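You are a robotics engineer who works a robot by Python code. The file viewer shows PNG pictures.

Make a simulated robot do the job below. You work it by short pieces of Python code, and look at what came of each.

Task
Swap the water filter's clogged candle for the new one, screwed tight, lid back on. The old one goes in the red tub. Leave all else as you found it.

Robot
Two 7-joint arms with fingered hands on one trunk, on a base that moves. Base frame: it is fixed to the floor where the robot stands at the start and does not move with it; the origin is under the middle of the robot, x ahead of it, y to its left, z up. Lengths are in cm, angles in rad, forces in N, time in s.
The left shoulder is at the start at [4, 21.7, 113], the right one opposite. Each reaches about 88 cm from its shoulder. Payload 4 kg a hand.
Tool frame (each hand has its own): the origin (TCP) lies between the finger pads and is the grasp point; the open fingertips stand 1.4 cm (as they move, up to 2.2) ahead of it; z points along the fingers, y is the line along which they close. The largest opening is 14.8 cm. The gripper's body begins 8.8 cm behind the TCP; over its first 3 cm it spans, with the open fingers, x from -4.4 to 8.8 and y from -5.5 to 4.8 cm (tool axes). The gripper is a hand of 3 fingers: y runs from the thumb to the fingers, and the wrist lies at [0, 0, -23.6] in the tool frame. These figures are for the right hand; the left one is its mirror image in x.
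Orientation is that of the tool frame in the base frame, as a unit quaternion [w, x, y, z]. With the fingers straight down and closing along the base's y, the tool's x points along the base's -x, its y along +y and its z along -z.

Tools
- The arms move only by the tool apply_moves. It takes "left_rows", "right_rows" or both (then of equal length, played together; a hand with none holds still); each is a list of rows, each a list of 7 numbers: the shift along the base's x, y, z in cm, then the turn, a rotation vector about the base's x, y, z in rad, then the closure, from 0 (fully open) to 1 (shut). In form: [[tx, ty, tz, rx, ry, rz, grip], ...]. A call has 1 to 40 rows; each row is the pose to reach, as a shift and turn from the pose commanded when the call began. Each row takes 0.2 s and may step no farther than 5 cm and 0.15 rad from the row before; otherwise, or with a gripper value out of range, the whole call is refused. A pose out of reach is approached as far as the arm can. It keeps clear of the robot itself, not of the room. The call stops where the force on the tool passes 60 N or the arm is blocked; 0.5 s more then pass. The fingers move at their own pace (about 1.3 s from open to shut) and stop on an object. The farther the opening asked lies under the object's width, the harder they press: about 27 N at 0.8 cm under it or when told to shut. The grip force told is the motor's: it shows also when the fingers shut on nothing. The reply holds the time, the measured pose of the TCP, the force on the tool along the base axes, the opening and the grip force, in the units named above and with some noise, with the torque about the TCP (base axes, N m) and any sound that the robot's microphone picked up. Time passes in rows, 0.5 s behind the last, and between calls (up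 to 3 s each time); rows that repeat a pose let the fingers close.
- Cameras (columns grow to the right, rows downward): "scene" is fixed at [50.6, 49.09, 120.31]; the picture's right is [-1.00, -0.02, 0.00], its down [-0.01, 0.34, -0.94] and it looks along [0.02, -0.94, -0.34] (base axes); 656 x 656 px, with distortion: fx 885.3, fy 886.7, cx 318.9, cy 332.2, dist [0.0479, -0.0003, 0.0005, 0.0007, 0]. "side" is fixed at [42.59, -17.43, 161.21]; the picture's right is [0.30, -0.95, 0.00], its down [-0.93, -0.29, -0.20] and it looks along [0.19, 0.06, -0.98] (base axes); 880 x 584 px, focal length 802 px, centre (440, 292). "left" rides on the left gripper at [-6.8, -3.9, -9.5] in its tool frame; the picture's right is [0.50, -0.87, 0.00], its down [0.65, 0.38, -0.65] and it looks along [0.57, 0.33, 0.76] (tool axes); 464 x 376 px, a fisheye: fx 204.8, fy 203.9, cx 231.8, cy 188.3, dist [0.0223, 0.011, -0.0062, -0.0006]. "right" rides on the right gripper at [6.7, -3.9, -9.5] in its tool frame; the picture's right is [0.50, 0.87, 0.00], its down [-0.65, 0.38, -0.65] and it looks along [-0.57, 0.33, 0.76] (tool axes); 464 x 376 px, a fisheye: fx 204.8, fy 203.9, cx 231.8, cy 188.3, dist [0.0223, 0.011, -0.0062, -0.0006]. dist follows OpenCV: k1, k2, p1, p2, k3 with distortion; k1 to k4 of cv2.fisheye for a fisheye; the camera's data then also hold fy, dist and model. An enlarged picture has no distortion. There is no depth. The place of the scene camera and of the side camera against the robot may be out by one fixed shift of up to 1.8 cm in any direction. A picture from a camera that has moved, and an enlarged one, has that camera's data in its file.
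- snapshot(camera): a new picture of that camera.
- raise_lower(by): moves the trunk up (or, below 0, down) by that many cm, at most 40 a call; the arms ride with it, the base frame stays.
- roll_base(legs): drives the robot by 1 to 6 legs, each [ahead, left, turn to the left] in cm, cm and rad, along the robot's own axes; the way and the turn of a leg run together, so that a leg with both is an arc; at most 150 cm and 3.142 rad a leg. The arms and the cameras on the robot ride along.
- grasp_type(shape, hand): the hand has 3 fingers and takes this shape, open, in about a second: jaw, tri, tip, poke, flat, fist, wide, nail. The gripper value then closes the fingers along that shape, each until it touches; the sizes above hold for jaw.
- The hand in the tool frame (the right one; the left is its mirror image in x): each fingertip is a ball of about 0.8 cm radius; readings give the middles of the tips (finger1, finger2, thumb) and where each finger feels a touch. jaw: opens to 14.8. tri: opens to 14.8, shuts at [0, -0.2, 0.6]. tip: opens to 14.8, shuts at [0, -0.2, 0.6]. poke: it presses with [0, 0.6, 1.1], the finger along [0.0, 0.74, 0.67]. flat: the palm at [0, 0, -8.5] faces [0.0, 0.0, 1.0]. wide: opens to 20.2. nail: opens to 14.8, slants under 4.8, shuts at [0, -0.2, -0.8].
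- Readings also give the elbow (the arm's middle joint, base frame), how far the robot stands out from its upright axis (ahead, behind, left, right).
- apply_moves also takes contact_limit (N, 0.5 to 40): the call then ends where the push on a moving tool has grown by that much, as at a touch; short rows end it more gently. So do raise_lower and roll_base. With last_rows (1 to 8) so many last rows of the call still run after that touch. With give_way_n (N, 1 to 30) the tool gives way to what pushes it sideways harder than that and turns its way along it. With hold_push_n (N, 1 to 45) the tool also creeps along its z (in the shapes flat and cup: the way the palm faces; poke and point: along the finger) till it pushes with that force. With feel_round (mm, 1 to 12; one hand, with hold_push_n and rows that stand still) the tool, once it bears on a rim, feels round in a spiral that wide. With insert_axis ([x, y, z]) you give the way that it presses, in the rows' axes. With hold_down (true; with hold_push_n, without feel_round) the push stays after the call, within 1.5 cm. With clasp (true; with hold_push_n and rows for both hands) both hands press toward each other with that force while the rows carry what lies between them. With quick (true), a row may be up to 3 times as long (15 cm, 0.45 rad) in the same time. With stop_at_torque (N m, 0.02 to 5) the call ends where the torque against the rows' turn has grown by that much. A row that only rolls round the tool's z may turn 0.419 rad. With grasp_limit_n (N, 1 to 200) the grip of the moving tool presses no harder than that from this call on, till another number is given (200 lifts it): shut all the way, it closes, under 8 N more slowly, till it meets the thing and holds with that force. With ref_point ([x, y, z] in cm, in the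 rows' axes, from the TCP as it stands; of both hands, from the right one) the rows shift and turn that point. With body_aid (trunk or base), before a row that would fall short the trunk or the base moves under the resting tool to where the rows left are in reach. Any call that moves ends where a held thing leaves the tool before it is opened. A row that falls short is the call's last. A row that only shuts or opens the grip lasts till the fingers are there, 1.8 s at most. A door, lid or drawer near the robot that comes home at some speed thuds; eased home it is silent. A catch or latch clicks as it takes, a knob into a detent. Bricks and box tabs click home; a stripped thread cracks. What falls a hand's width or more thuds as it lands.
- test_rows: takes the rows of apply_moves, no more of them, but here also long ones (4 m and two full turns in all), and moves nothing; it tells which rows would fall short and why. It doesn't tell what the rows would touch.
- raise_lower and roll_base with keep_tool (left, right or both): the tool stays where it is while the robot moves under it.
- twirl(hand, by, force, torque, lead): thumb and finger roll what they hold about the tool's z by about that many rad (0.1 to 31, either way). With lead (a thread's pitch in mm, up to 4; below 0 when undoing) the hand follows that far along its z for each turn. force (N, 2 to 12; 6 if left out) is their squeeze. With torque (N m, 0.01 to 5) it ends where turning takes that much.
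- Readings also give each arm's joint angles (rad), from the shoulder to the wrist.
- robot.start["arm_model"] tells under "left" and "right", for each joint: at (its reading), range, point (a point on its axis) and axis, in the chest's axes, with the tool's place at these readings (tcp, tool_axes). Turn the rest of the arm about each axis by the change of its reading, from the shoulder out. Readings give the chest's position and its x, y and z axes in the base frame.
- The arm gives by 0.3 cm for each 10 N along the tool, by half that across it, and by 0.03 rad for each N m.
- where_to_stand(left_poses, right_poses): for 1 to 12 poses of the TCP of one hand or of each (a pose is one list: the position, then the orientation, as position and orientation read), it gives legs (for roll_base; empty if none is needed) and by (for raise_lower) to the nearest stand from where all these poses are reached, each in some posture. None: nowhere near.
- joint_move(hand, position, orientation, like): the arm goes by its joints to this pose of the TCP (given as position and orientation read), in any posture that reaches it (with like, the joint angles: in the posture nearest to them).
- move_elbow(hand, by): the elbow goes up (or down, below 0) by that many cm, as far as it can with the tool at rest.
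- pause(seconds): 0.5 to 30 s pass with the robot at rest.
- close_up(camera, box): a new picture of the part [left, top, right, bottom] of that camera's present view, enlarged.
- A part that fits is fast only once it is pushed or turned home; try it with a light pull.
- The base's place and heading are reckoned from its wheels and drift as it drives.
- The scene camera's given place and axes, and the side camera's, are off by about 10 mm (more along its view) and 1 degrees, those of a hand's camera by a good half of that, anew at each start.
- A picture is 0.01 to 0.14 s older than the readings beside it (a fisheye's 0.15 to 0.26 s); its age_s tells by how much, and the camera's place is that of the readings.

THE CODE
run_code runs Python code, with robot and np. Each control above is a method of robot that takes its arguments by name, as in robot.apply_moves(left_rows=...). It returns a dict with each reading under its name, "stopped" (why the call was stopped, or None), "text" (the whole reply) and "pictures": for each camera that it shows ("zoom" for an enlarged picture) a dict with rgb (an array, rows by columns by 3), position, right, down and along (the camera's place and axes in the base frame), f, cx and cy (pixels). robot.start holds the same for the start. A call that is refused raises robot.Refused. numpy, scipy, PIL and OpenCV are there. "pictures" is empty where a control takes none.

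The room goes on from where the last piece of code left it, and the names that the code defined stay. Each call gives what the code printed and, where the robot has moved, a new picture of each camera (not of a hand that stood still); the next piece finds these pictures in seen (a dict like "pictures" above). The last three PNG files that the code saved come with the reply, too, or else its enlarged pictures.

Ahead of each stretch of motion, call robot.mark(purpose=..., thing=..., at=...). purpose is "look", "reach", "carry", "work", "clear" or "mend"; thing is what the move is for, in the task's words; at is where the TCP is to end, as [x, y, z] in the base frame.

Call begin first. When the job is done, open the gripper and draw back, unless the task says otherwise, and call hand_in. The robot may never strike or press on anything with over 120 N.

Request:
begin()

```text
The code runs in /workdir/runs/start0.
time_s: 0.0
left_position: [51.21, 5.39, 102.93]
left_orientation: [0.0, -0.001, 1.0, 0.001]
left_ft_force: [1.0, -0.1, -0.3]
left_torque: [0.0, -0.01, -0.01]
left_width: 14.8
left_gripper_force: 0.0
left_shape: jaw
left_fingertips: [[-7.09, 4.04, 0.6], [7.07, 4.11, 0.58], [-0.08, -8.21, 0.54]]
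left_joint angles: [1.918, 0.316, -1.667, 1.511, -1.885, 1.957, -1.023]
left_elbow: [37.72, 30.04, 124.79]
right_position: [36.79, -26.3, 96.22]
right_orientation: [0.0, 0.0, 1.0, 0.001]
right_ft_force: [0.7, 1.2, -0.1]
right_torque: [-0.01, 0.0, -0.04]
right_width: 14.79
right_gripper_force: 0.1
right_shape: jaw
right_fingertips: [[7.14, 4.04, 0.63], [-7.12, 4.12, 0.62], [-0.01, -8.23, 0.58]]
right_joint angles: [1.492, 1.005, -1.196, 2.276, -2.253, 2.316, 2.004]
right_elbow: [26.13, -50.97, 112.5]
trunk travel left (down, up): [-30.0, 20.6]
robot x, y, heading: [-0.1, -0.09, -0.0]
stands out: [60.7, 27.6, 36.6, 58.2]
chest position: [0.45, -0.08, 112.95]
chest axes: [[1.0, 0.0, -0.0044], [0.0, 1.0, 0.0011], [0.0044, -0.0011, 1.0]]
at 0 s; pictures: scene, right, left, side
```

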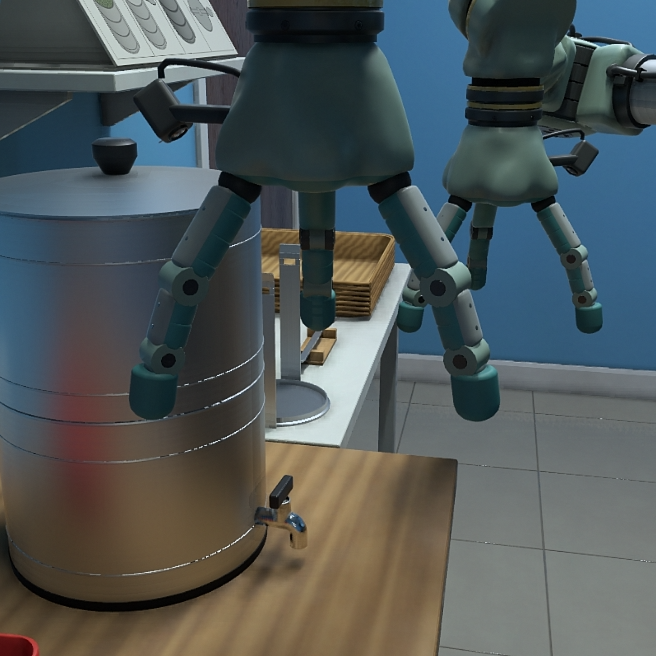

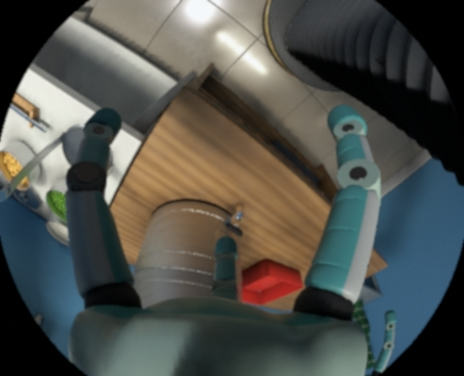

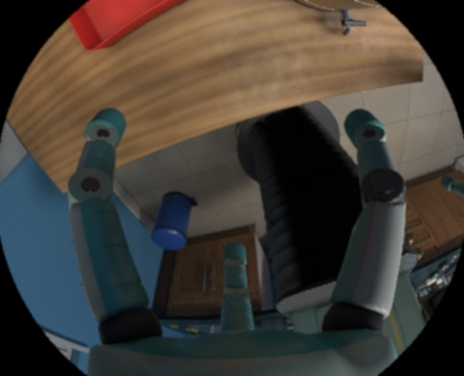

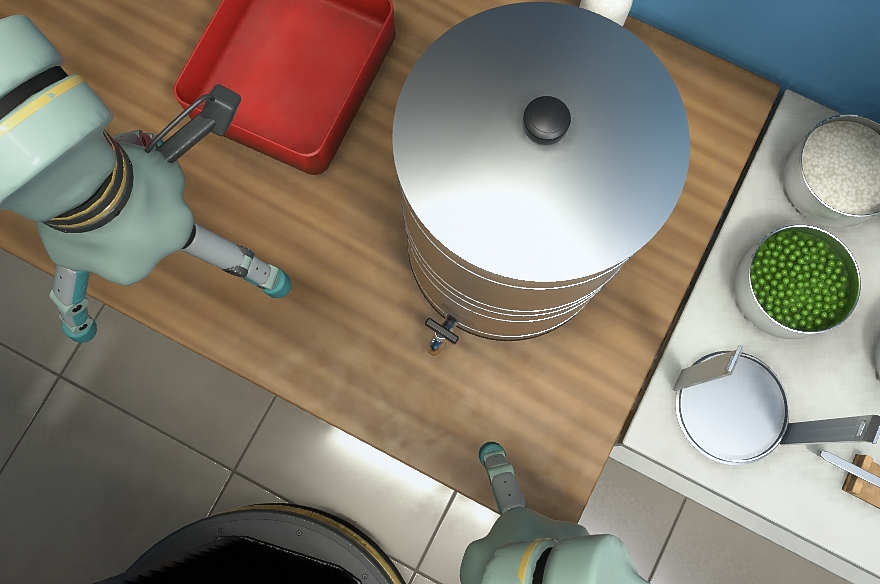

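```python
import os, json
from PIL import Image
print(os.getcwd())
S=robot.start
print(S.keys())
for k,v in S['pictures'].items():
    print(k,{a:(b if a!='rgb' else b.shape) for a,b in v.items()})
print(json.dumps(S['arm_model'],default=str)[:3000])
def save(p,name,scale=1):
    im=Image.fromarray(p['rgb'] if isinstance(p,dict) else p)
    if scale!=1: im=im.resize((int(im.width*scale),int(im.height*scale)),Image.LANCZOS)
    im.save(name)
r=robot.close_up(camera='side',box=[480,0,700,160])
print(r['text'])
save(r['pictures']['zoom'],'z1.png')
save(S['pictures']['right'],'r0.png',2.2)
save(S['pictures']['left'],'l0.png',2.2)
```

```text
/workdir/runs/start0
dict_keys(['stopped', 'text', 'time_s', 'left_position', 'left_orientation', 'left_ft_force', 'left_torque', 'left_width', 'left_gripper_force', 'left_shape', 'left_fingertips', 'left_joint angles', 'left_elbow', 'right_position', 'right_orientation', 'right_ft_force', 'right_torque', 'right_width', 'right_gripper_force', 'right_shape', 'right_fingertips', 'right_joint angles', 'right_elbow', 'trunk travel left (down, up)', 'robot x, y, heading', 'stands out', 'chest position', 'chest axes', 'pictures', 'arm_model'])
scene {'position': array([ 50.6 ,  49.09, 120.31]), 'right': array([-0.9997, -0.0234,  0.    ]), 'down': array([-0.0079,  0.3367, -0.9416]), 'along': array([ 0.022 , -0.9413, -0.3368]), 'f': 885.3, 'cx': 318.9, 'cy': 332.2, 'fy': 886.7, 'dist': array([ 0.0479, -0.0003,  0.0005,  0.0007,  0.    ]), 'model': 'radial', 'age_s': 0.098, 'rgb': (656, 656, 3)}
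right {'position': array([ 30.08, -30.17, 105.51]), 'right': array([-0.5005,  0.8658,  0.0016]), 'down': array([0.6569, 0.3785, 0.652 ]), 'along': array([ 0.5639,  0.3274, -0.7582]), 'f': 204.8, 'cx': 231.8, 'cy': 188.3, 'fy': 203.9, 'dist': array([ 0.0223,  0.011 , -0.0062, -0.0006]), 'model': 'fisheye', 'age_s': 0.255, 'rgb': (376, 464, 3)}
left {'position': array([ 57.98,   1.61, 112.48]), 'right': array([-4.999e-01, -8.661e-01, -5.000e-04]), 'down': array([-0.6559,  0.3782,  0.6533]), 'along': array([-0.5656,  0.3269, -0.7571]), 'f': 204.8, 'cx': 231.8, 'cy': 188.3, 'fy': 203.9, 'dist': array([ 0.0223,  0.011 , -0.0062, -0.0006]), 'model': 'fisheye', 'age_s': 0.199, 'rgb': (376, 464, 3)}
side {'position': array([ 42.59, -17.43, 161.21]), 'right': array([ 0.2991, -0.9542,  0.    ]), 'down': array([-0.9348, -0.293 , -0.2007]), 'along': array([ 0.1915,  0.06  , -0.9797]), 'f': 802.3, 'cx': 440.0, 'cy': 292.0, 'age_s': 0.073, 'rgb': (584, 880, 3)}
{"left": {"at": [1.91847, 0.31503, -1.66679, 1.51146, -1.88496, 1.95739, -1.02329], "range": [[-1.15192, 2.96706], [-0.40143, 2.56563], [-2.56563, 2.56563], [0.03491, 2.51327], [-2.86234, 2.86234], [-2.86234, 2.86234], [-3.00197, 3.00197]], "point": [[3.5, 14.77, 0.08], [3.5, 21.78, 0.07], [13.28, 25.18, 3.66], [37.06, 30.27, 12.09], [43.02, 23.13, 13.39], [50.1, 5.64, 14.09], [50.14, 5.63, 8.59]], "axis": [[0.0, -1.0, 0.0011], [-0.3448, 0.0011, 0.9387], [-0.8925, -0.3102, -0.3275], [0.3153, 0.0901, -0.9447], [-0.3749, 0.9263, -0.0368], [0.4461, 0.7405, 0.5027], [-0.008, 0.0014, 1.0]], "slides": [false, false, false, false, false, false, false], "tcp": [50.29, 5.6, -9.48], "tool_axes": [[-1.0, -0.001, -0.008], [-0.001, 1.0, -0.0014], [0.008, -0.0014, -1.0]]}, "right": {"at": [1.49173, 1.00618, -1.19468, 2.27643, -2.25374, 2.31553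, 2.00329], "range": [[-1.15192, 2.96706], [-0.40143, 2.56563], [-2.56563, 2.56563], [0.03491, 2.51327], [-2.86234, 2.86234], [-2.86234, 2.86234], [-3.00197, 3.00197]], "point": [[3.5, -14.51, 0.11], [3.5, -21.53, 0.12], [9.35, -30.79, -0.3], [25.43, -50.89, -0.38], [30.64, -43.61, 2.43], [35.76, -26.1, 7.33], [35.8, -26.1, 1.83]], "axis": [[0.0, -1.0, 0.0011], [-0.0746, -0.0011, -0.9972], [0.5336, -0.8448, -0.039], [-0.24, -0.1955, 0.9509], [0.2711, 0.927, 0.259], [-0.3593, 0.7854, -0.504], [0.0078, -0.0012, -1.0]], "slides": [false, false, false, false, false, false, false], "tcp": [35.95, -26.13, -16.24], "tool_axes": [[-1.0, -0.0004, -0.0078], [-0.0004, 1.0, -0.0012], [0.0078, -0.0012, -1.0]]}}
3.65 times; it has an f, cx and cy of its own
at 0 s; pictures: z1.png, r0.png, l0.png
```

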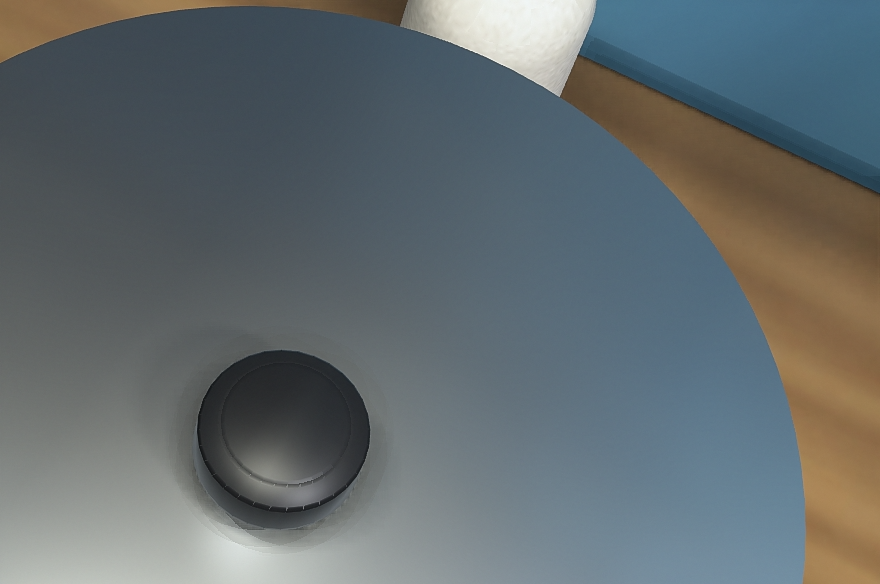

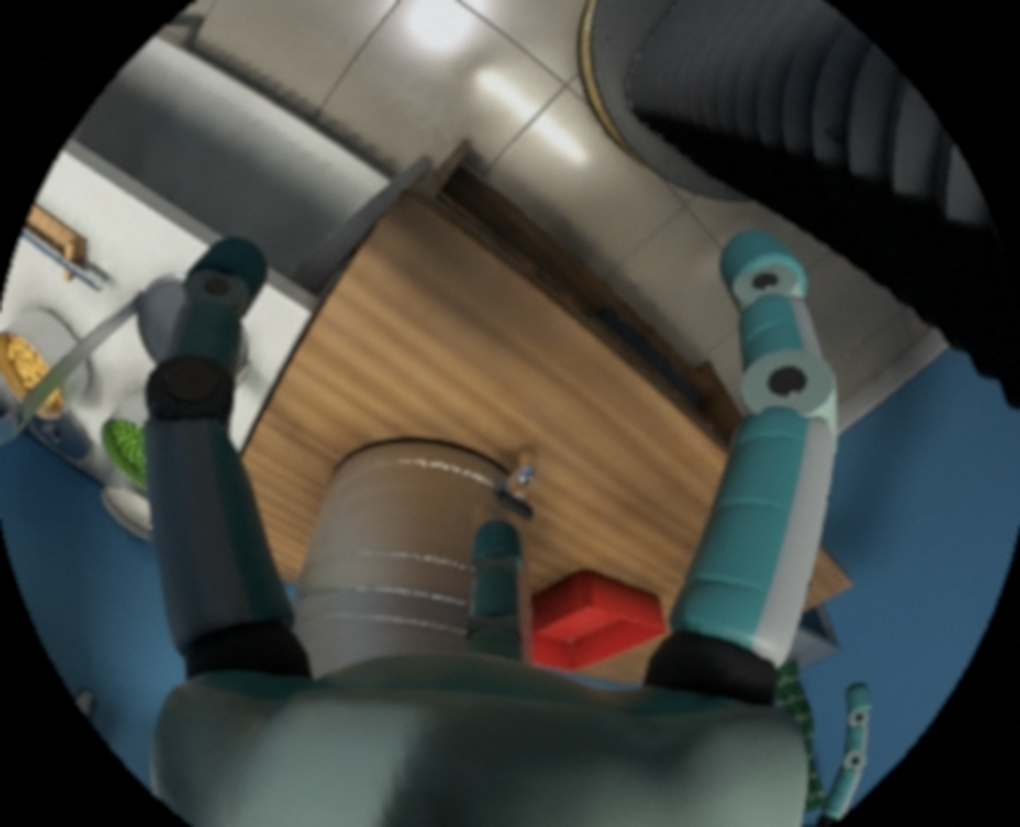

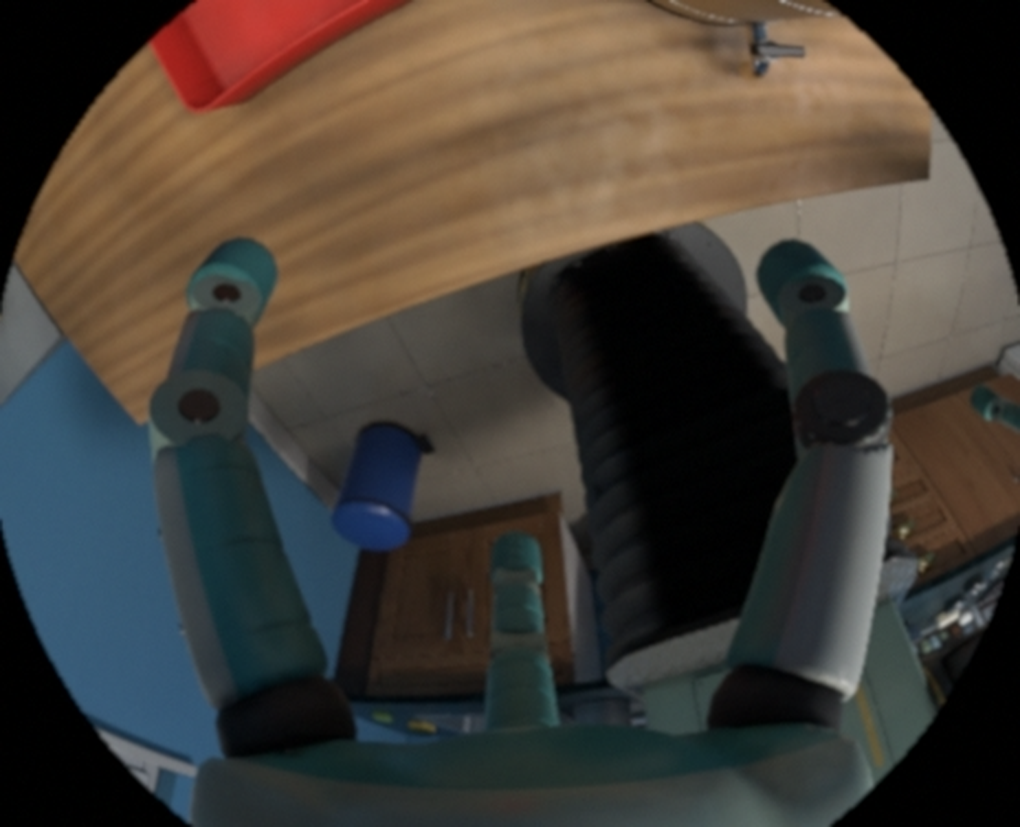

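```python
import cv2
from scipy.spatial.transform import Rotation as R
np.set_printoptions(precision=3,suppress=True)
def K(p): return np.array([[p['f'],0,p['cx']],[0,p.get('fy',p['f']),p['cy']],[0,0,1.]])
def Rm(p): return np.array([p['right'],p['down'],p['along']],float)
def ray(p,uv):
    uv=np.array(uv,float).reshape(1,1,2)
    m=p.get('model')
    if m=='fisheye':
        xd=(uv[0,0,0]-p['cx'])/p['f']; yd=(uv[0,0,1]-p['cy'])/p['fy']
        thd=np.hypot(xd,yd); k=p['dist']; th=thd
        for _ in range(30):
            th=th-(th*(1+k[0]*th**2+k[1]*th**4+k[2]*th**6+k[3]*th**8)-thd)/(1+3*k[0]*th**2+5*k[1]*th**4+7*k[2]*th**6+9*k[3]*th**8)
        d=np.array([xd/thd*np.sin(th),yd/thd*np.sin(th),np.cos(th)]) if thd>1e-9 else np.array([0,0,1.])
    elif m=='radial':
        n=cv2.undistortPoints(uv,K(p),np.array(p['dist'],float))[0,0]; d=np.array([n[0],n[1],1])
    else:
        d=np.array([(uv[0,0,0]-p['cx'])/p['f'],(uv[0,0,1]-p['cy'])/p.get('fy',p['f']),1])
    d=Rm(p).T@d
    return np.array(p['position'],float), d/np.linalg.norm(d)
def proj(p,X):
    X=np.atleast_2d(np.array(X,float))
    c=(X-np.array(p['position']))@Rm(p).T
    m=p.get('model')
    if m=='fisheye':
        r=np.hypot(c[:,0],c[:,1]); th=np.arctan2(r,c[:,2]); k=p['dist']
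        thd=th*(1+k[0]*th**2+k[1]*th**4+k[2]*th**6+k[3]*th**8)
        return np.stack([p['cx']+p['f']*thd*c[:,0]/r,p['cy']+p['fy']*thd*c[:,1]/r],1)
    if m=='radial':
        return cv2.projectPoints(c,np.zeros(3),np.zeros(3),K(p),np.array(p['dist'],float))[0][:,0]
    return np.stack([p['cx']+p['f']*c[:,0]/c[:,2],p['cy']+p.get('fy',p['f'])*c[:,1]/c[:,2]],1)
def tri(*obs):
    A=np.zeros((3,3));b=np.zeros(3);rs=[]
    for p,uv in obs:
        o,d=ray(p,uv);M=np.eye(3)-np.outer(d,d);A+=M;b+=M@o;rs.append((o,d,M))
    X=np.linalg.solve(A,b)
    return X,[round(float(np.linalg.norm(M@(X-o))),2) for o,d,M in rs]
def onz(p,uv,z):
    o,d=ray(p,uv);return o+d*(z-o[2])/d[2]
P=S['pictures'];sc,sd=P['scene'],P['side']
print('knob top',tri((sc,(114,142)),(sd,(547,118))))
print('tap spout',tri((sc,(299,546)),(sd,(434,349))))
print('tap handle',tri((sc,(281,488)),(sd,(442,329)),(P['right'],(514/2.2,503/2.2)),(P['left'],(780/2.2,50/2.2))))
print('table corner',tri((sc,(457,460)),(P['right'],(411/2.2,192/2.2)),(P['left'],(930/2.2,179/2.2))))
def Rq(q): return R.from_quat([q[1],q[2],q[3],q[0]])
for h in ('left','right'):
    for t in S[h+'_fingertips']:
        X=np.array(S[h+'_position'])+Rq(S[h+'_orientation']).apply(t)
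        print(h,X,proj(sc,X),proj(sd,X),proj(P[h],X))
save(sc,'sc0.png',1.6);save(sd,'sd0.png',1.5)
```

```text
knob top (array([ 66.679, -17.501, 111.051]), [0.76, 0.76])
tap spout (array([ 53.22 , -13.619,  79.172]), [0.49, 0.49])
tap handle (array([ 54.498, -14.912,  83.651]), [0.73, 0.96, 0.79, 0.63])
table corner (array([ 38.137, -32.283,  77.696]), [0.33, 0.13, 0.38])
left [ 58.292   9.445 102.338] [[181.245 403.857]] [[170.215 153.72 ]] [[110.9   121.203]]
left [ 44.132   9.487 102.358] [[470.803 406.706]] [[100.276 325.451]] [[232.964 248.139]]
left [ 51.306  -2.819 102.374] [[327.097 322.604]] [[288.905 283.726]] [[356.75  120.695]]
right [ 29.65  -22.259  95.598] [[587.075 325.247]] [[449.616 639.978]] [[356.324 122.334]]
right [ 43.91  -22.179  95.608] [[417.273 324.139]] [[501.524 458.407]] [[231.59  250.741]]
right [ 36.8   -34.529  95.624] [[480.043 283.036]] [[628.355 596.615]] [[105.643 123.657]]
at 0 s; pictures: sc0.png, sd0.png
```

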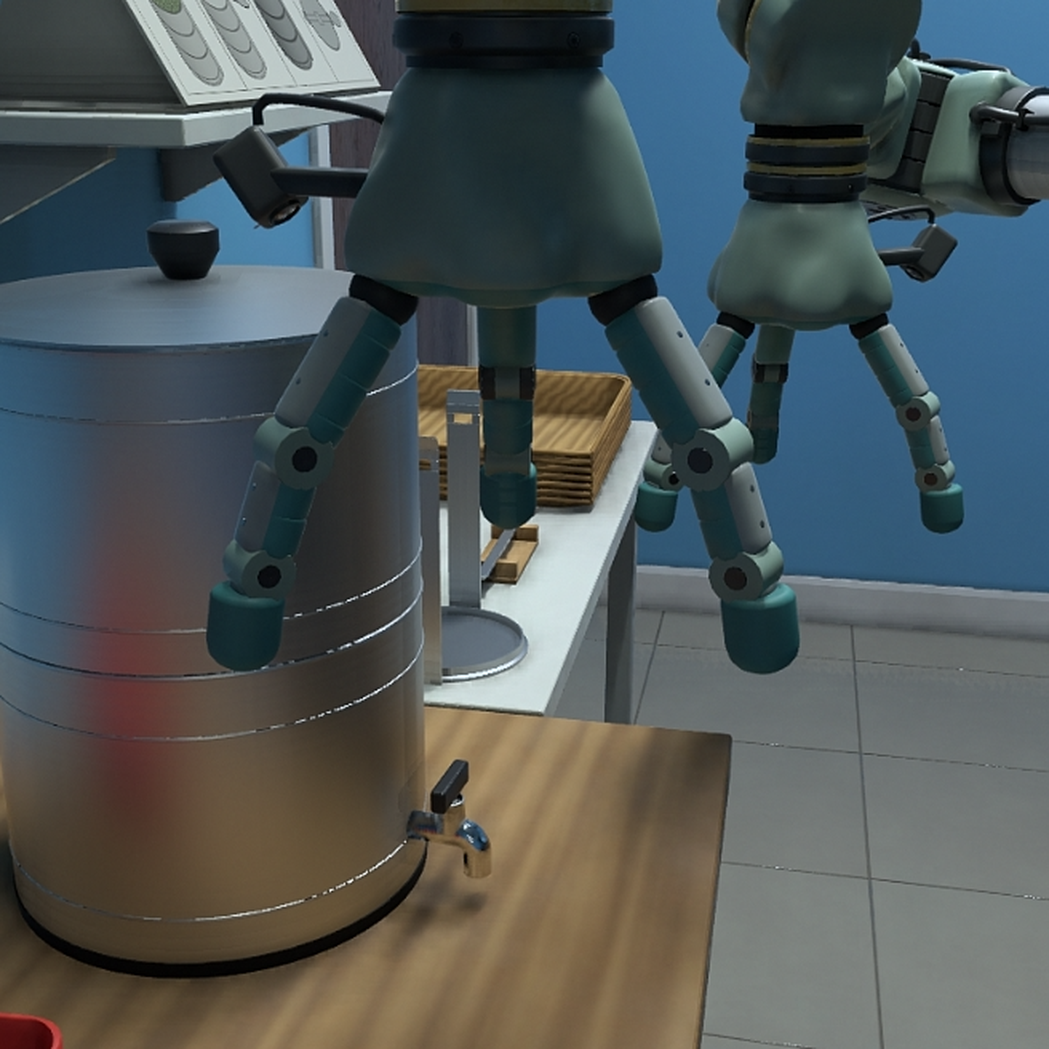

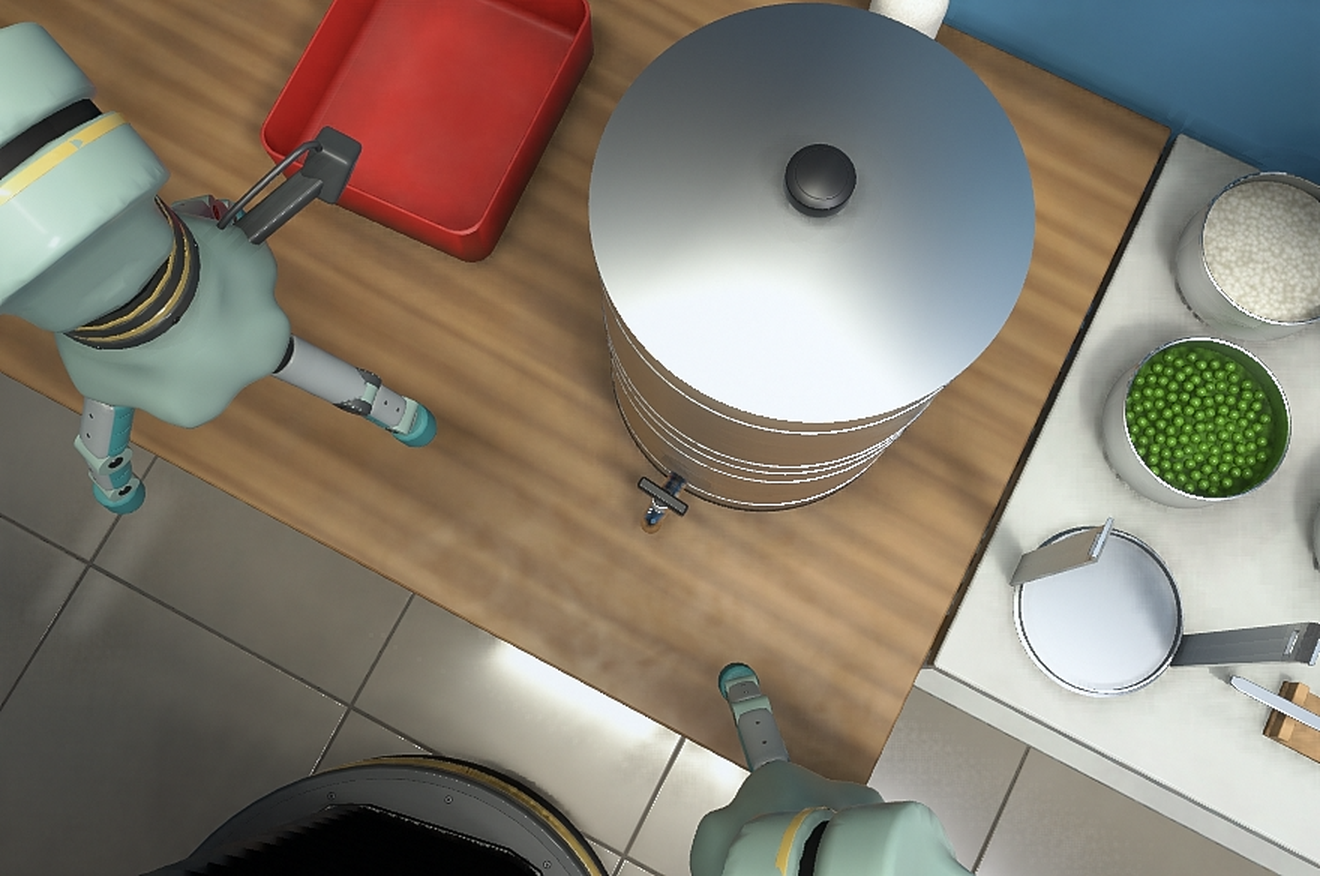

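```python
r=robot.close_up(camera='scene',box=[60,0,260,200]);save(r['pictures']['zoom'],'z1.png')
r=robot.close_up(camera='scene',box=[280,260,620,440]);save(r['pictures']['zoom'],'z2.png');zz2=r['pictures']['zoom']
print({a:b for a,b in zz2.items() if a!='rgb'},zz2['rgb'].shape)
r=robot.close_up(camera='right',box=[100,190,320,330]);save(r['pictures']['zoom'],'z3.png',1.8)
for uv in [(0,248),(580,521),(780,88),(635,18),(610,445)]:
    print(uv,onz(sd,uv,77))
for z in (77,82,87,92): print(z,onz(sd,(605,5),z))
for uv in [(175,92),(318,168),(395,10)]: print('tub',onz(sd,uv,83))
```

```text
{'position': array([ 50.6 ,  49.09, 120.31]), 'right': array([-1.   , -0.023,  0.   ]), 'down': array([-0.008,  0.337, -0.942]), 'along': array([ 0.022, -0.941, -0.337]), 'f': 1717.4, 'cx': 75.4, 'cy': 293.5, 'age_s': 0.098} (656, 656, 3)
(0, 248) [49.434 34.675 77.   ]
(580, 521) [ 40.712 -32.87   77.   ]
(780, 88) [ 93.002 -41.901  77.   ]
(635, 18) [ 96.513 -24.071  77.   ]
(610, 445) [ 48.927 -33.814  77.   ]
77 [ 97.073 -20.345  77.   ]
82 [ 93.839 -20.172  82.   ]
87 [ 90.604 -19.999  87.   ]
92 [ 87.369 -19.826  92.   ]
tub [69.993 20.277 83.   ]
tub [66.539  3.212 83.   ]
tub [85.886  1.195 83.   ]
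at 0 s; pictures: z1.png, z2.png, z3.png
```

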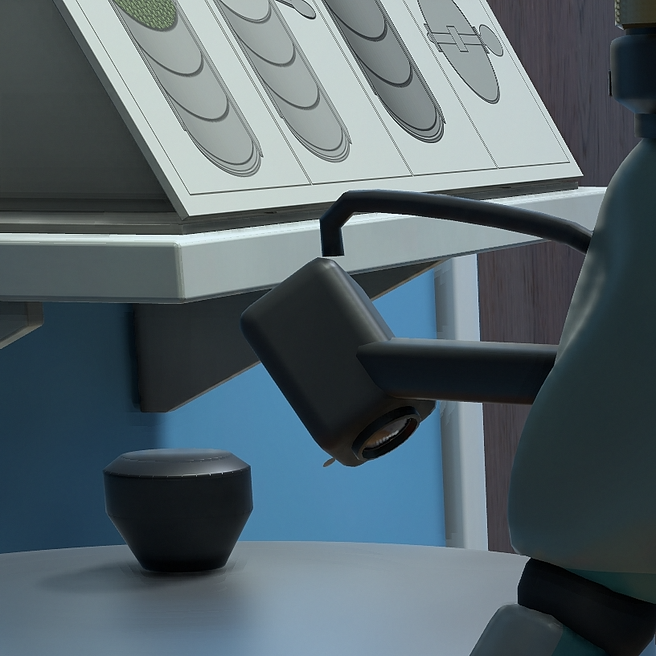

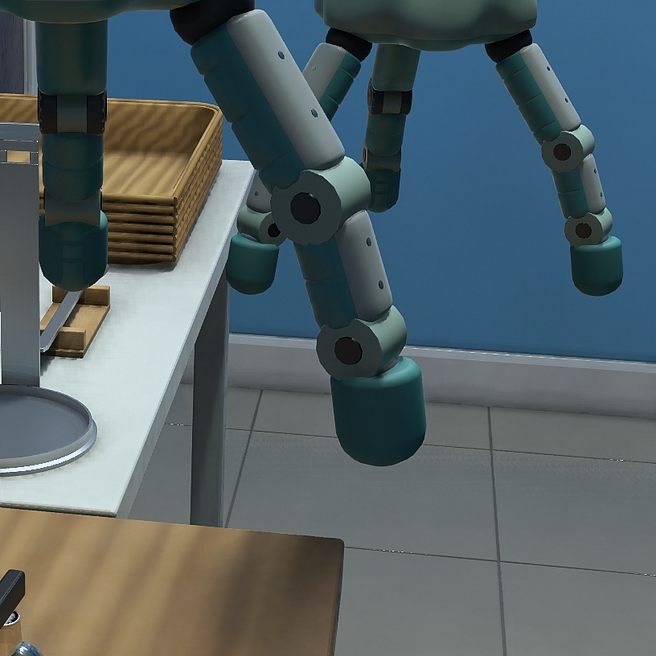

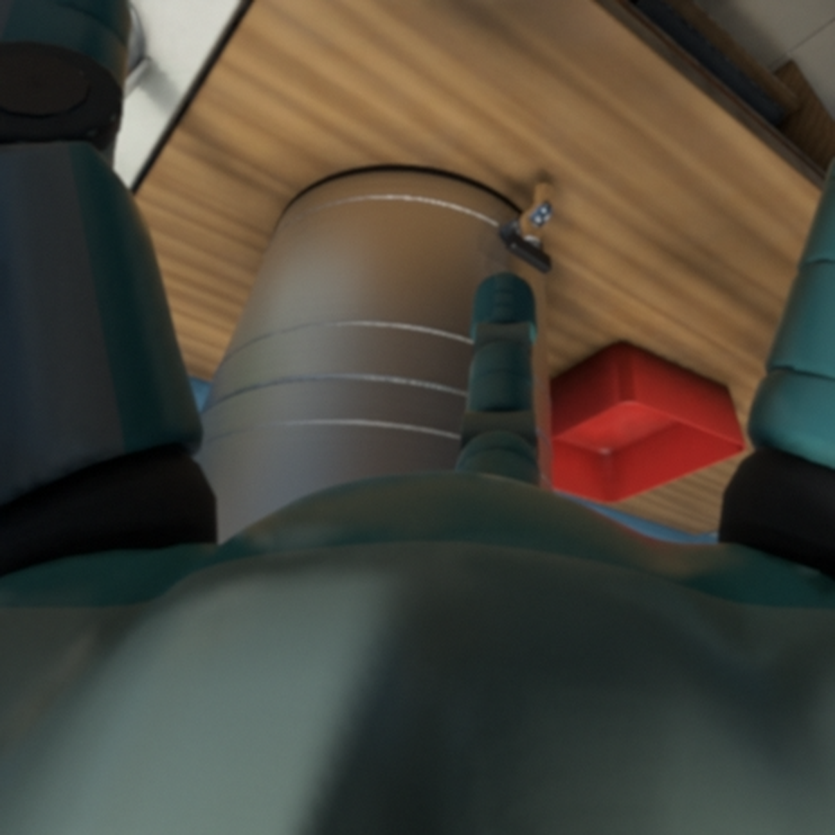

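```python
from PIL import ImageDraw
def zoom(cam,box):
    return robot.close_up(camera=cam,box=list(box))['pictures']['zoom']
def mark(p,pts,name=None,scale=1,col=(255,0,0),rad=3,ret=False):
    im=Image.fromarray(p['rgb'])
    if scale!=1: im=im.resize((int(im.width*scale),int(im.height*scale)),Image.LANCZOS)
    d=ImageDraw.Draw(im)
    for u,v in np.atleast_2d(pts):
        u=(u+.5)*scale-.5;v=(v+.5)*scale-.5
        d.ellipse([u-rad,v-rad,u+rad,v+rad],outline=col)
    if name: im.save(name)
    return im
za=zoom('side',[30,230,330,380]); save(za,'z1.png')
zb=zoom('side',[400,300,640,500]); save(zb,'z2.png')
zc=zoom('right',[120,20,400,230]); 
g=(255*(zc['rgb']/255.)**0.55).astype(np.uint8); save(g,'z3.png',2)
for z in (za,zb): print({a:b for a,b in z.items() if a!='rgb'},z['rgb'].shape)
```

```text
{'position': array([ 42.59, -17.43, 161.21]), 'right': array([ 0.299, -0.954,  0.   ]), 'down': array([-0.935, -0.293, -0.201]), 'along': array([ 0.192,  0.06 , -0.98 ]), 'f': 2353.3, 'cx': 1202.7, 'cy': 253.9, 'age_s': 0.073} (584, 880, 3)
{'position': array([ 42.59, -17.43, 161.21]), 'right': array([ 0.299, -0.954,  0.   ]), 'down': array([-0.935, -0.293, -0.201]), 'along': array([ 0.192,  0.06 , -0.98 ]), 'f': 2342.6, 'cx': 206.4, 'cy': -23.4, 'age_s': 0.073} (584, 880, 3)
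at 0 s; pictures: z1.png, z2.png, z3.png
```

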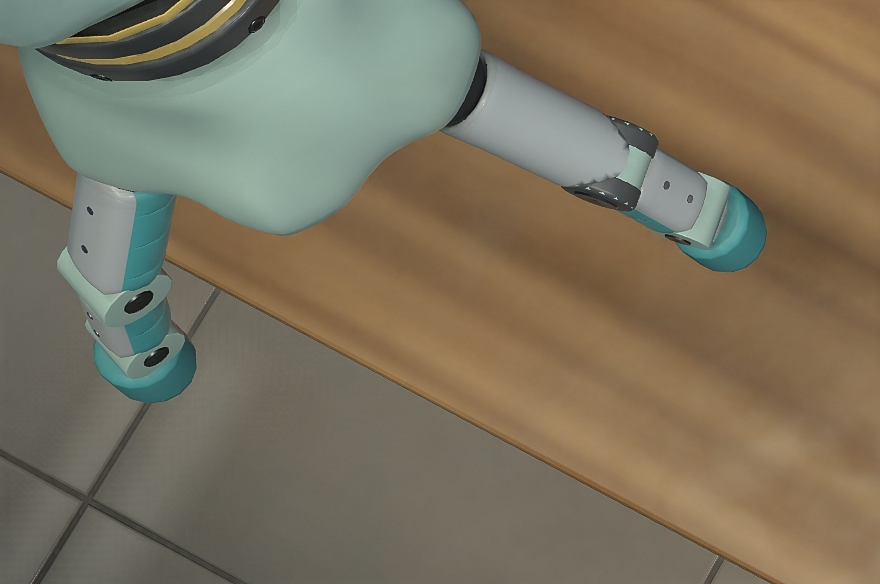

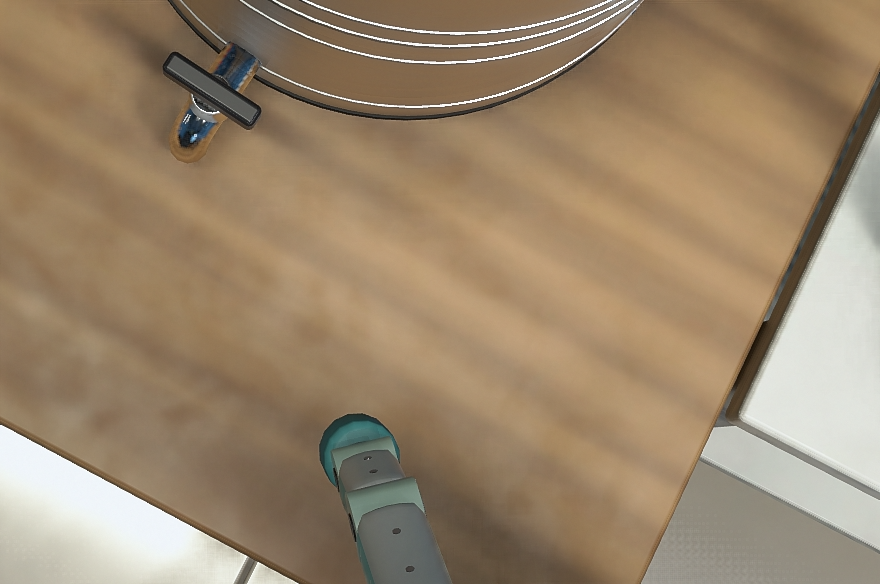

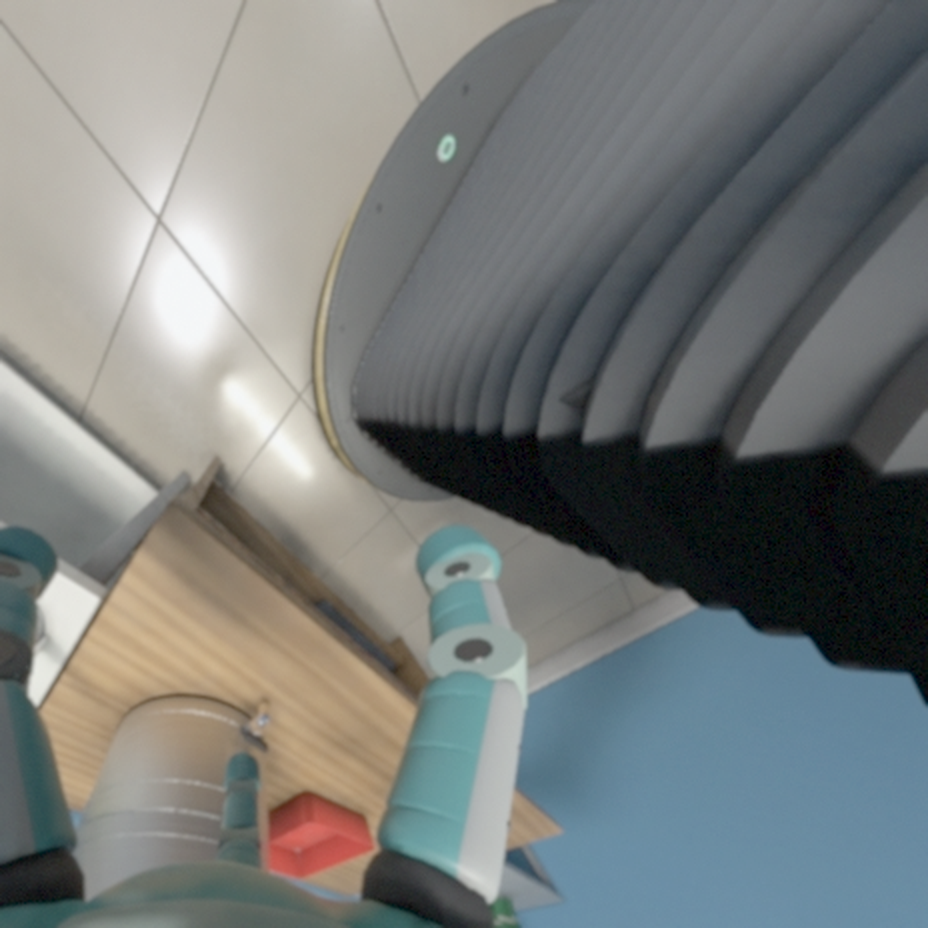

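```python
zd=zoom('right',[170,50,340,220]); 
g=(255*(zd['rgb']/255.)**0.5).astype(np.uint8); save(g,'z3.png',2)
print({a:b for a,b in zd.items() if a!='rgb'},zd['rgb'].shape)
print('leg foot',onz(zc,(215/2,458/2),0), onz(zc,(400/2,638/2),0))
ze=zoom('scene',[0,330,330,656]); save(ze,'z1.png',1.4)
zf=zoom('left',[280,0,440,120]); save(zf,'z2.png',2)
print(zf['rgb'].shape)
```

```text
{'position': array([ 30.08, -30.17, 105.51]), 'right': array([-0.5  ,  0.866,  0.002]), 'down': array([0.657, 0.379, 0.652]), 'along': array([ 0.564,  0.327, -0.758]), 'f': 438.3, 'cx': 160.5, 'cy': 388.5, 'age_s': 0.255} (464, 464, 3)
leg foot [ 44.68  -33.101   0.   ] [61.459 56.947  0.   ]
(464, 464, 3)
at 0 s; pictures: z3.png, z1.png, z2.png
```

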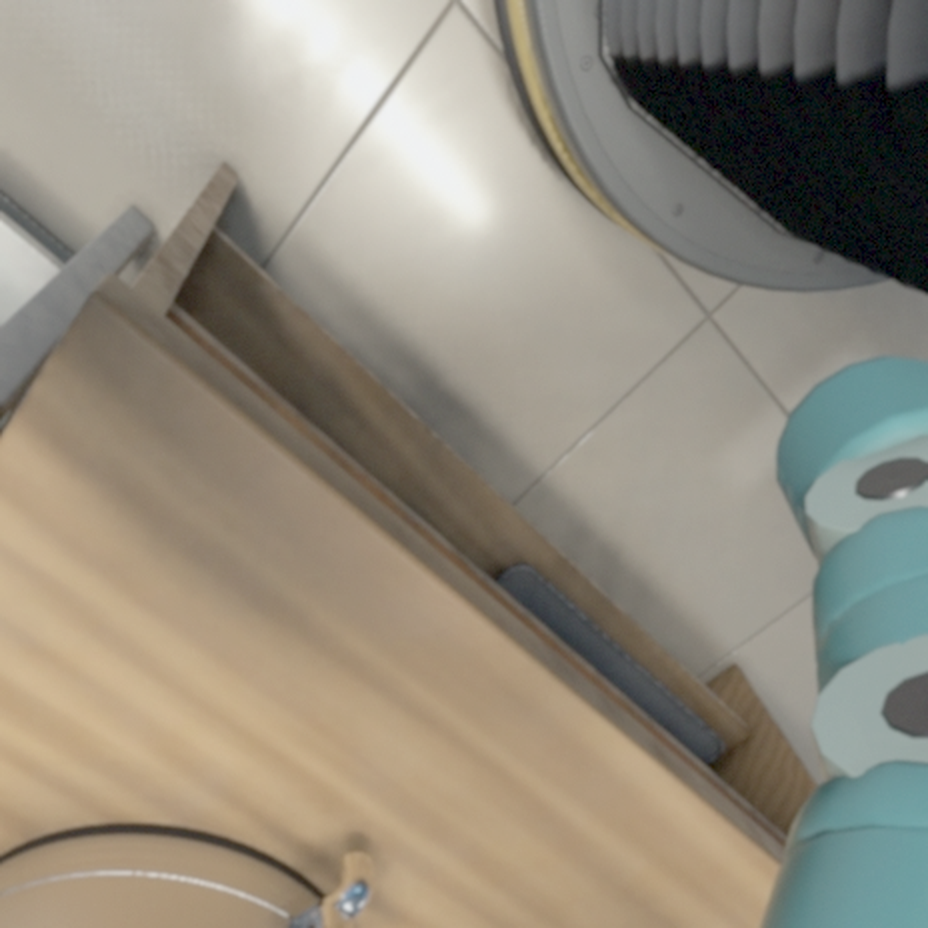

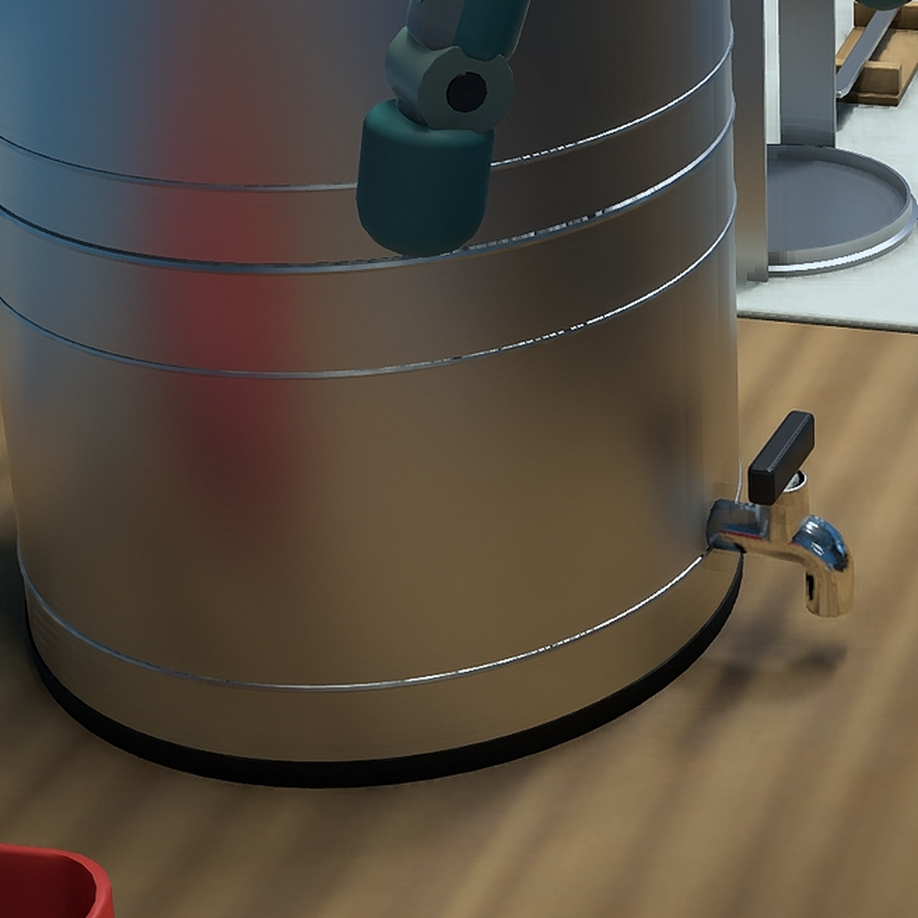

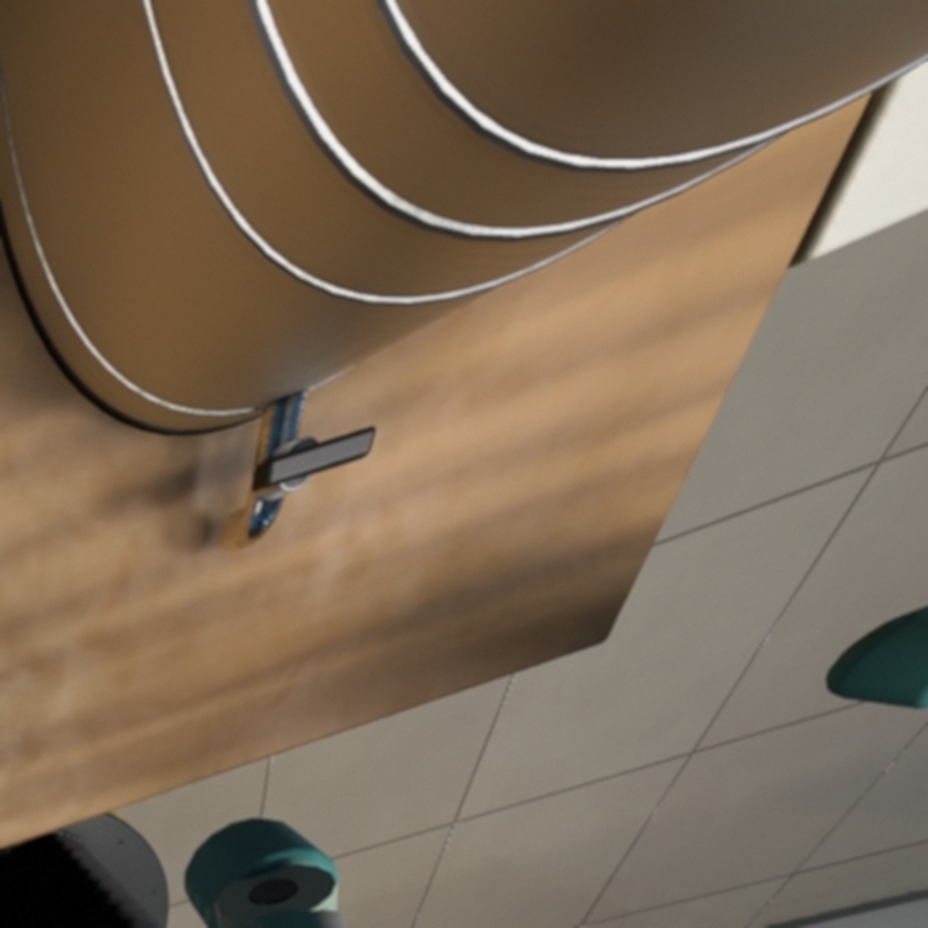

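```python
from scipy.optimize import least_squares
zk_sc=zoom('scene',[60,0,260,200]); zk_sd=zoom('side',[480,0,700,160])
CAMS=['scene','side','left','right']
def corr(p,cam,C):
    c=C[cam]; M=Rm(p)
    # orthonormalise
    U,_,Vt=np.linalg.svd(M);M=U@Vt
    q=dict(p); q['position']=np.array(p['position'])+M.T@c[:3]+(C['shift'] if cam in('scene','side') else 0)
    M2=R.from_rotvec(c[3:]).as_matrix()@M
    q['right'],q['down'],q['along']=M2
    return q
def tips(r,h): return [np.array(r[h+'_position'])+Rq(r[h+'_orientation']).apply(t) for t in r[h+'_fingertips']]
TL,TR=tips(S,'left'),tips(S,'right')
# known points: (cam, pic, uv, X, sigma_cm)
KN=[('scene',sc,(153,399),TL[0],.15),('scene',sc,(476,401),TL[1],.15),('scene',sc,(317.5,316),TL[2],.15),
    ('scene',sc,(589,322),TR[0],.15),('scene',sc,(410,321),TR[1],.15),('scene',sc,(476,280),TR[2],.2),
    ('side',za,(148,358),TL[1],.15),('side',za,(724,229),TL[2],.15),('side',zb,(358,452),TR[1],.15),
    ('left',zf,(985/2,665/2),TR[0]*0+TR[1],5)]
KN=KN[:-1]
# free points
FP={'h1':[('scene',ze,(761/1.4,466/1.4)),('side',zb,(173,63)),('left',zf,(268/2,472/2))],
    'h2':[('scene',ze,(801/1.4,415/1.4)),('side',zb,(252,115)),('left',zf,(369/2,440/2))],
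    'corner':[('scene',zz2,(343,540)),('right',zd,(96/2,291/2)),('left',zf,(607/2,639/2))],
    'knob':[('scene',zk_sc,(177,456)),('side',zk_sd,(285,423))],
    'tubc':[('side',sd,(316,152)),('scene',ze,(95/1.4,870/1.4))]}
del FP['tubc']
# rings: name -> observations
RG={'r0':[('scene',ze,[(u/1.4,v/1.4) for u,v in [(40,607),(120,656),(220,681),(320,688),(450,677),(560,647),(650,601),(700,557)]]),
          ('side',zb,[(200,20),(280,76),(350,100),(420,106),(500,95),(570,62)]),
          ('left',zf,[(u/2,v/2) for u,v in [(15,170),(45,275),(90,345),(150,400),(220,414)]])],
    'r1':[('scene',ze,[(u/1.4,v/1.4) for u,v in [(20,313),(100,353),(200,372),(300,376),(450,361),(580,326),(680,273),(725,228)]]),
          ('side',zb,[(260,13),(340,48),(440,63),(540,50),(600,25)]),
          ('left',zf,[(u/2,v/2) for u,v in [(152,20),(180,120),(230,210),(300,274),(390,300),(480,288),(560,256)]])],
    'r2':[('scene',ze,[(u/1.4,v/1.4) for u,v in [(20,222),(100,251),(200,266),(300,268),(500,241),(600,212),(690,165)]]),
          ('side',zb,[(290,10),(360,36),(450,46),(540,35),(600,14)]),
          ('left',zf,[(u/2,v/2) for u,v in [(265,15),(300,100),(360,180),(430,221),(510,233),(600,220)]])],
    'r3':[('scene',ze,[(u/1.4,v/1.4) for u,v in [(20,147),(100,172),(200,185),(300,188),(520,160),(620,131),(700,88)]]),
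          ('side',zb,[(320,7),(380,26),(460,34),(540,25),(590,10)]),
          ('left',zf,[(u/2,v/2) for u,v in [(395,15),(440,82),(500,133),(570,159),(640,164),(720,152)]])]}
LID=[('side',zk_sd,[(0,63),(100,23),(250,6),(400,27),(560,97),(680,202),(760,330),(800,460),(806,540)]),
     ('side',sd,[(393,140),(410,206),(460,261),(540,283),(610,268),(670,210)])]
def unpack(x):
    C={c:x[6*i:6*i+6] for i,c in enumerate(CAMS)};C['shift']=x[24:27];return C
def perp(q,uv,X):
    o,d=ray(q,uv);v=X-o;return v-d*(v@d)
def circ_res(q,uv,cx,cy,z,r):
    # distance in cm between ray and circle
    o,d=ray(q,uv);X=o+d*(z-o[2])/d[2];n=np.array([X[0]-cx,X[1]-cy,0]);rr=np.linalg.norm(n);n/=rr
    t=np.array([-n[1],n[0],0]);m=np.cross(t,d);m/=np.linalg.norm(m)
    return (rr-r)*abs(m@n)
def prior(C):
    r=[]
    for c in CAMS:
        s=1 if c in('scene','side') else .55
        r+=list(C[c][:3]/(s*np.array([.8,.8,2.0])))+list(C[c][3:]/(s*0.014))
    return r+list(C['shift']/0.9)
def res(x):
    C=unpack(x);r=prior(C)
    for cam,p,uv,X,s in KN: r+=list(perp(corr(p,cam,C),uv,X)/s)
    k=27
    for n,obs in FP.items():
        X=x[k:k+3];k+=3
        for cam,p,uv in obs: r+=list(perp(corr(p,cam,C),uv,X)/.12)
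    cx,cy,rad=x[k:k+3];k+=3
    for n,obs in RG.items():
        z=x[k];k+=1
        for cam,p,uvs in obs:
            q=corr(p,cam,C);r+=[circ_res(q,uv,cx,cy,z,rad)/.12 for uv in uvs]
    zl,rl=x[k:k+2]
    for cam,p,uvs in LID:
        q=corr(p,cam,C);r+=[circ_res(q,uv,cx,cy,zl,rl)/.15 for uv in uvs]
    q=corr(sc,'scene',C);r+=[circ_res(q,uv,cx,cy,zl,rl)/.15 for uv in [(10,213),(60,217),(120,217),(180,212),(40,173),(160,166),(210,170)]]
    kn=x[27+9:27+12];r+=[(kn[0]-cx)/.15,(kn[1]-cy)/.15]
    return np.array(r)
x0=np.r_[np.zeros(27),[55,-13,84],[54,-17,84],[38,-32,77],[66,-17,111],[66,-17,10.3],[79,89,92,94],[108,10.5]]
sol=least_squares(res,x0,loss='soft_l1');x=sol.x;C=unpack(x)
print(sol.cost,len(sol.fun));print(C);print(x[27:39].reshape(4,3));print(x[39:])
print(np.round(sol.fun,1))
J=sol.jac;cov=np.linalg.inv(J.T@J);print(np.sqrt(np.diag(cov))[27:])
```

```text
11.074451732030832 186
{'scene': array([ 0.052,  0.381,  3.192, -0.01 , -0.012, -0.002]), 'side': array([ 0.205,  0.024,  0.22 , -0.001, -0.005, -0.014]), 'left': array([-0.022, -0.208, -0.046, -0.   , -0.006, -0.002]), 'right': array([ 0.096, -0.161, -0.4  , -0.001, -0.001, -0.001]), 'shift': array([-0.007, -0.481, -0.748])}
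[[ 54.613 -13.508  84.57 ]
 [ 53.673 -16.547  84.59 ]
 [ 37.83  -32.891  77.731]
 [ 66.017 -18.695 110.328]]
[ 66.017 -18.688  10.427  81.073  90.044  92.915  94.979 106.856  10.546]
[ 0.1  0.5  1.6 -0.7 -0.9 -0.2  0.3  0.   0.1 -0.1 -0.3 -1.  -0.  -0.5
 -0.  -0.1 -0.8 -0.2  0.2 -0.4 -0.4 -0.2 -0.1 -0.1 -0.  -0.5 -0.8 -0.6
  0.  -0.3  0.7  0.  -0.3  0.7 -0.1  0.4 -0.   0.   0.  -0.5  0.1 -0.1
  0.2 -0.1  0.1  0.3 -0.5 -0.2  0.   1.6  0.4 -1.  -0.6  0.  -0.1  0.3
 -0.5  0.4  0.4  0.1 -0.3 -0.8  0.4 -0.  -0.1  0.2  0.1 -0.2  0.  -0.1
  0.3 -0.2  0.3 -0.  -0.  -0.1  0.  -0.  -0.1  0.   0.   0.3  0.1  0.1
 -0.3 -0.  -0.1  0.5 -0.2 -0.4 -0.2  0.2  0.4  0.1 -0.5 -0.1 -0.   0.
 -0.2  0.2 -0.4  0.1  0.5 -0.4  0.2  0.  -0.7  0.2  0.4  0.4  0.2 -0.
 -0.6 -0.4  0.  -0.1 -0.   0.4  0.3 -0.4  0.1  0.  -0.1  0.   0.2  0.3
  0.1  0.4  0.4  0.3 -0.4 -0.4 -0.5  0.1  0.1 -0.2 -0.1  0.  -0.3 -0.
  0.1  0.   0.   0.2 -0.4 -0.1 -0.1  0.2  0.1  0.3  0.4 -0.2 -0.  -0.
  0.   0.1 -0.3 -0.2 -0.2 -0.1  0.1  0.3 -0.   0.3  0.1  0.   0.2  0.1
 -0.1  0.1  0.1 -0.6 -0.   1.2  0.3 -0.  -1.3 -0.3 -0.1  0.  -0.1 -0.6
  0.2 -0.2 -0.  -0. ]
[0.125 0.195 0.237 0.124 0.199 0.227 0.203 0.502 0.354 0.174 0.237 0.192
 0.156 0.219 0.102 0.232 0.174 0.16  0.149 0.151 0.102]
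at 0 s; pictures: 012_zoom.png, 013_zoom.png
```

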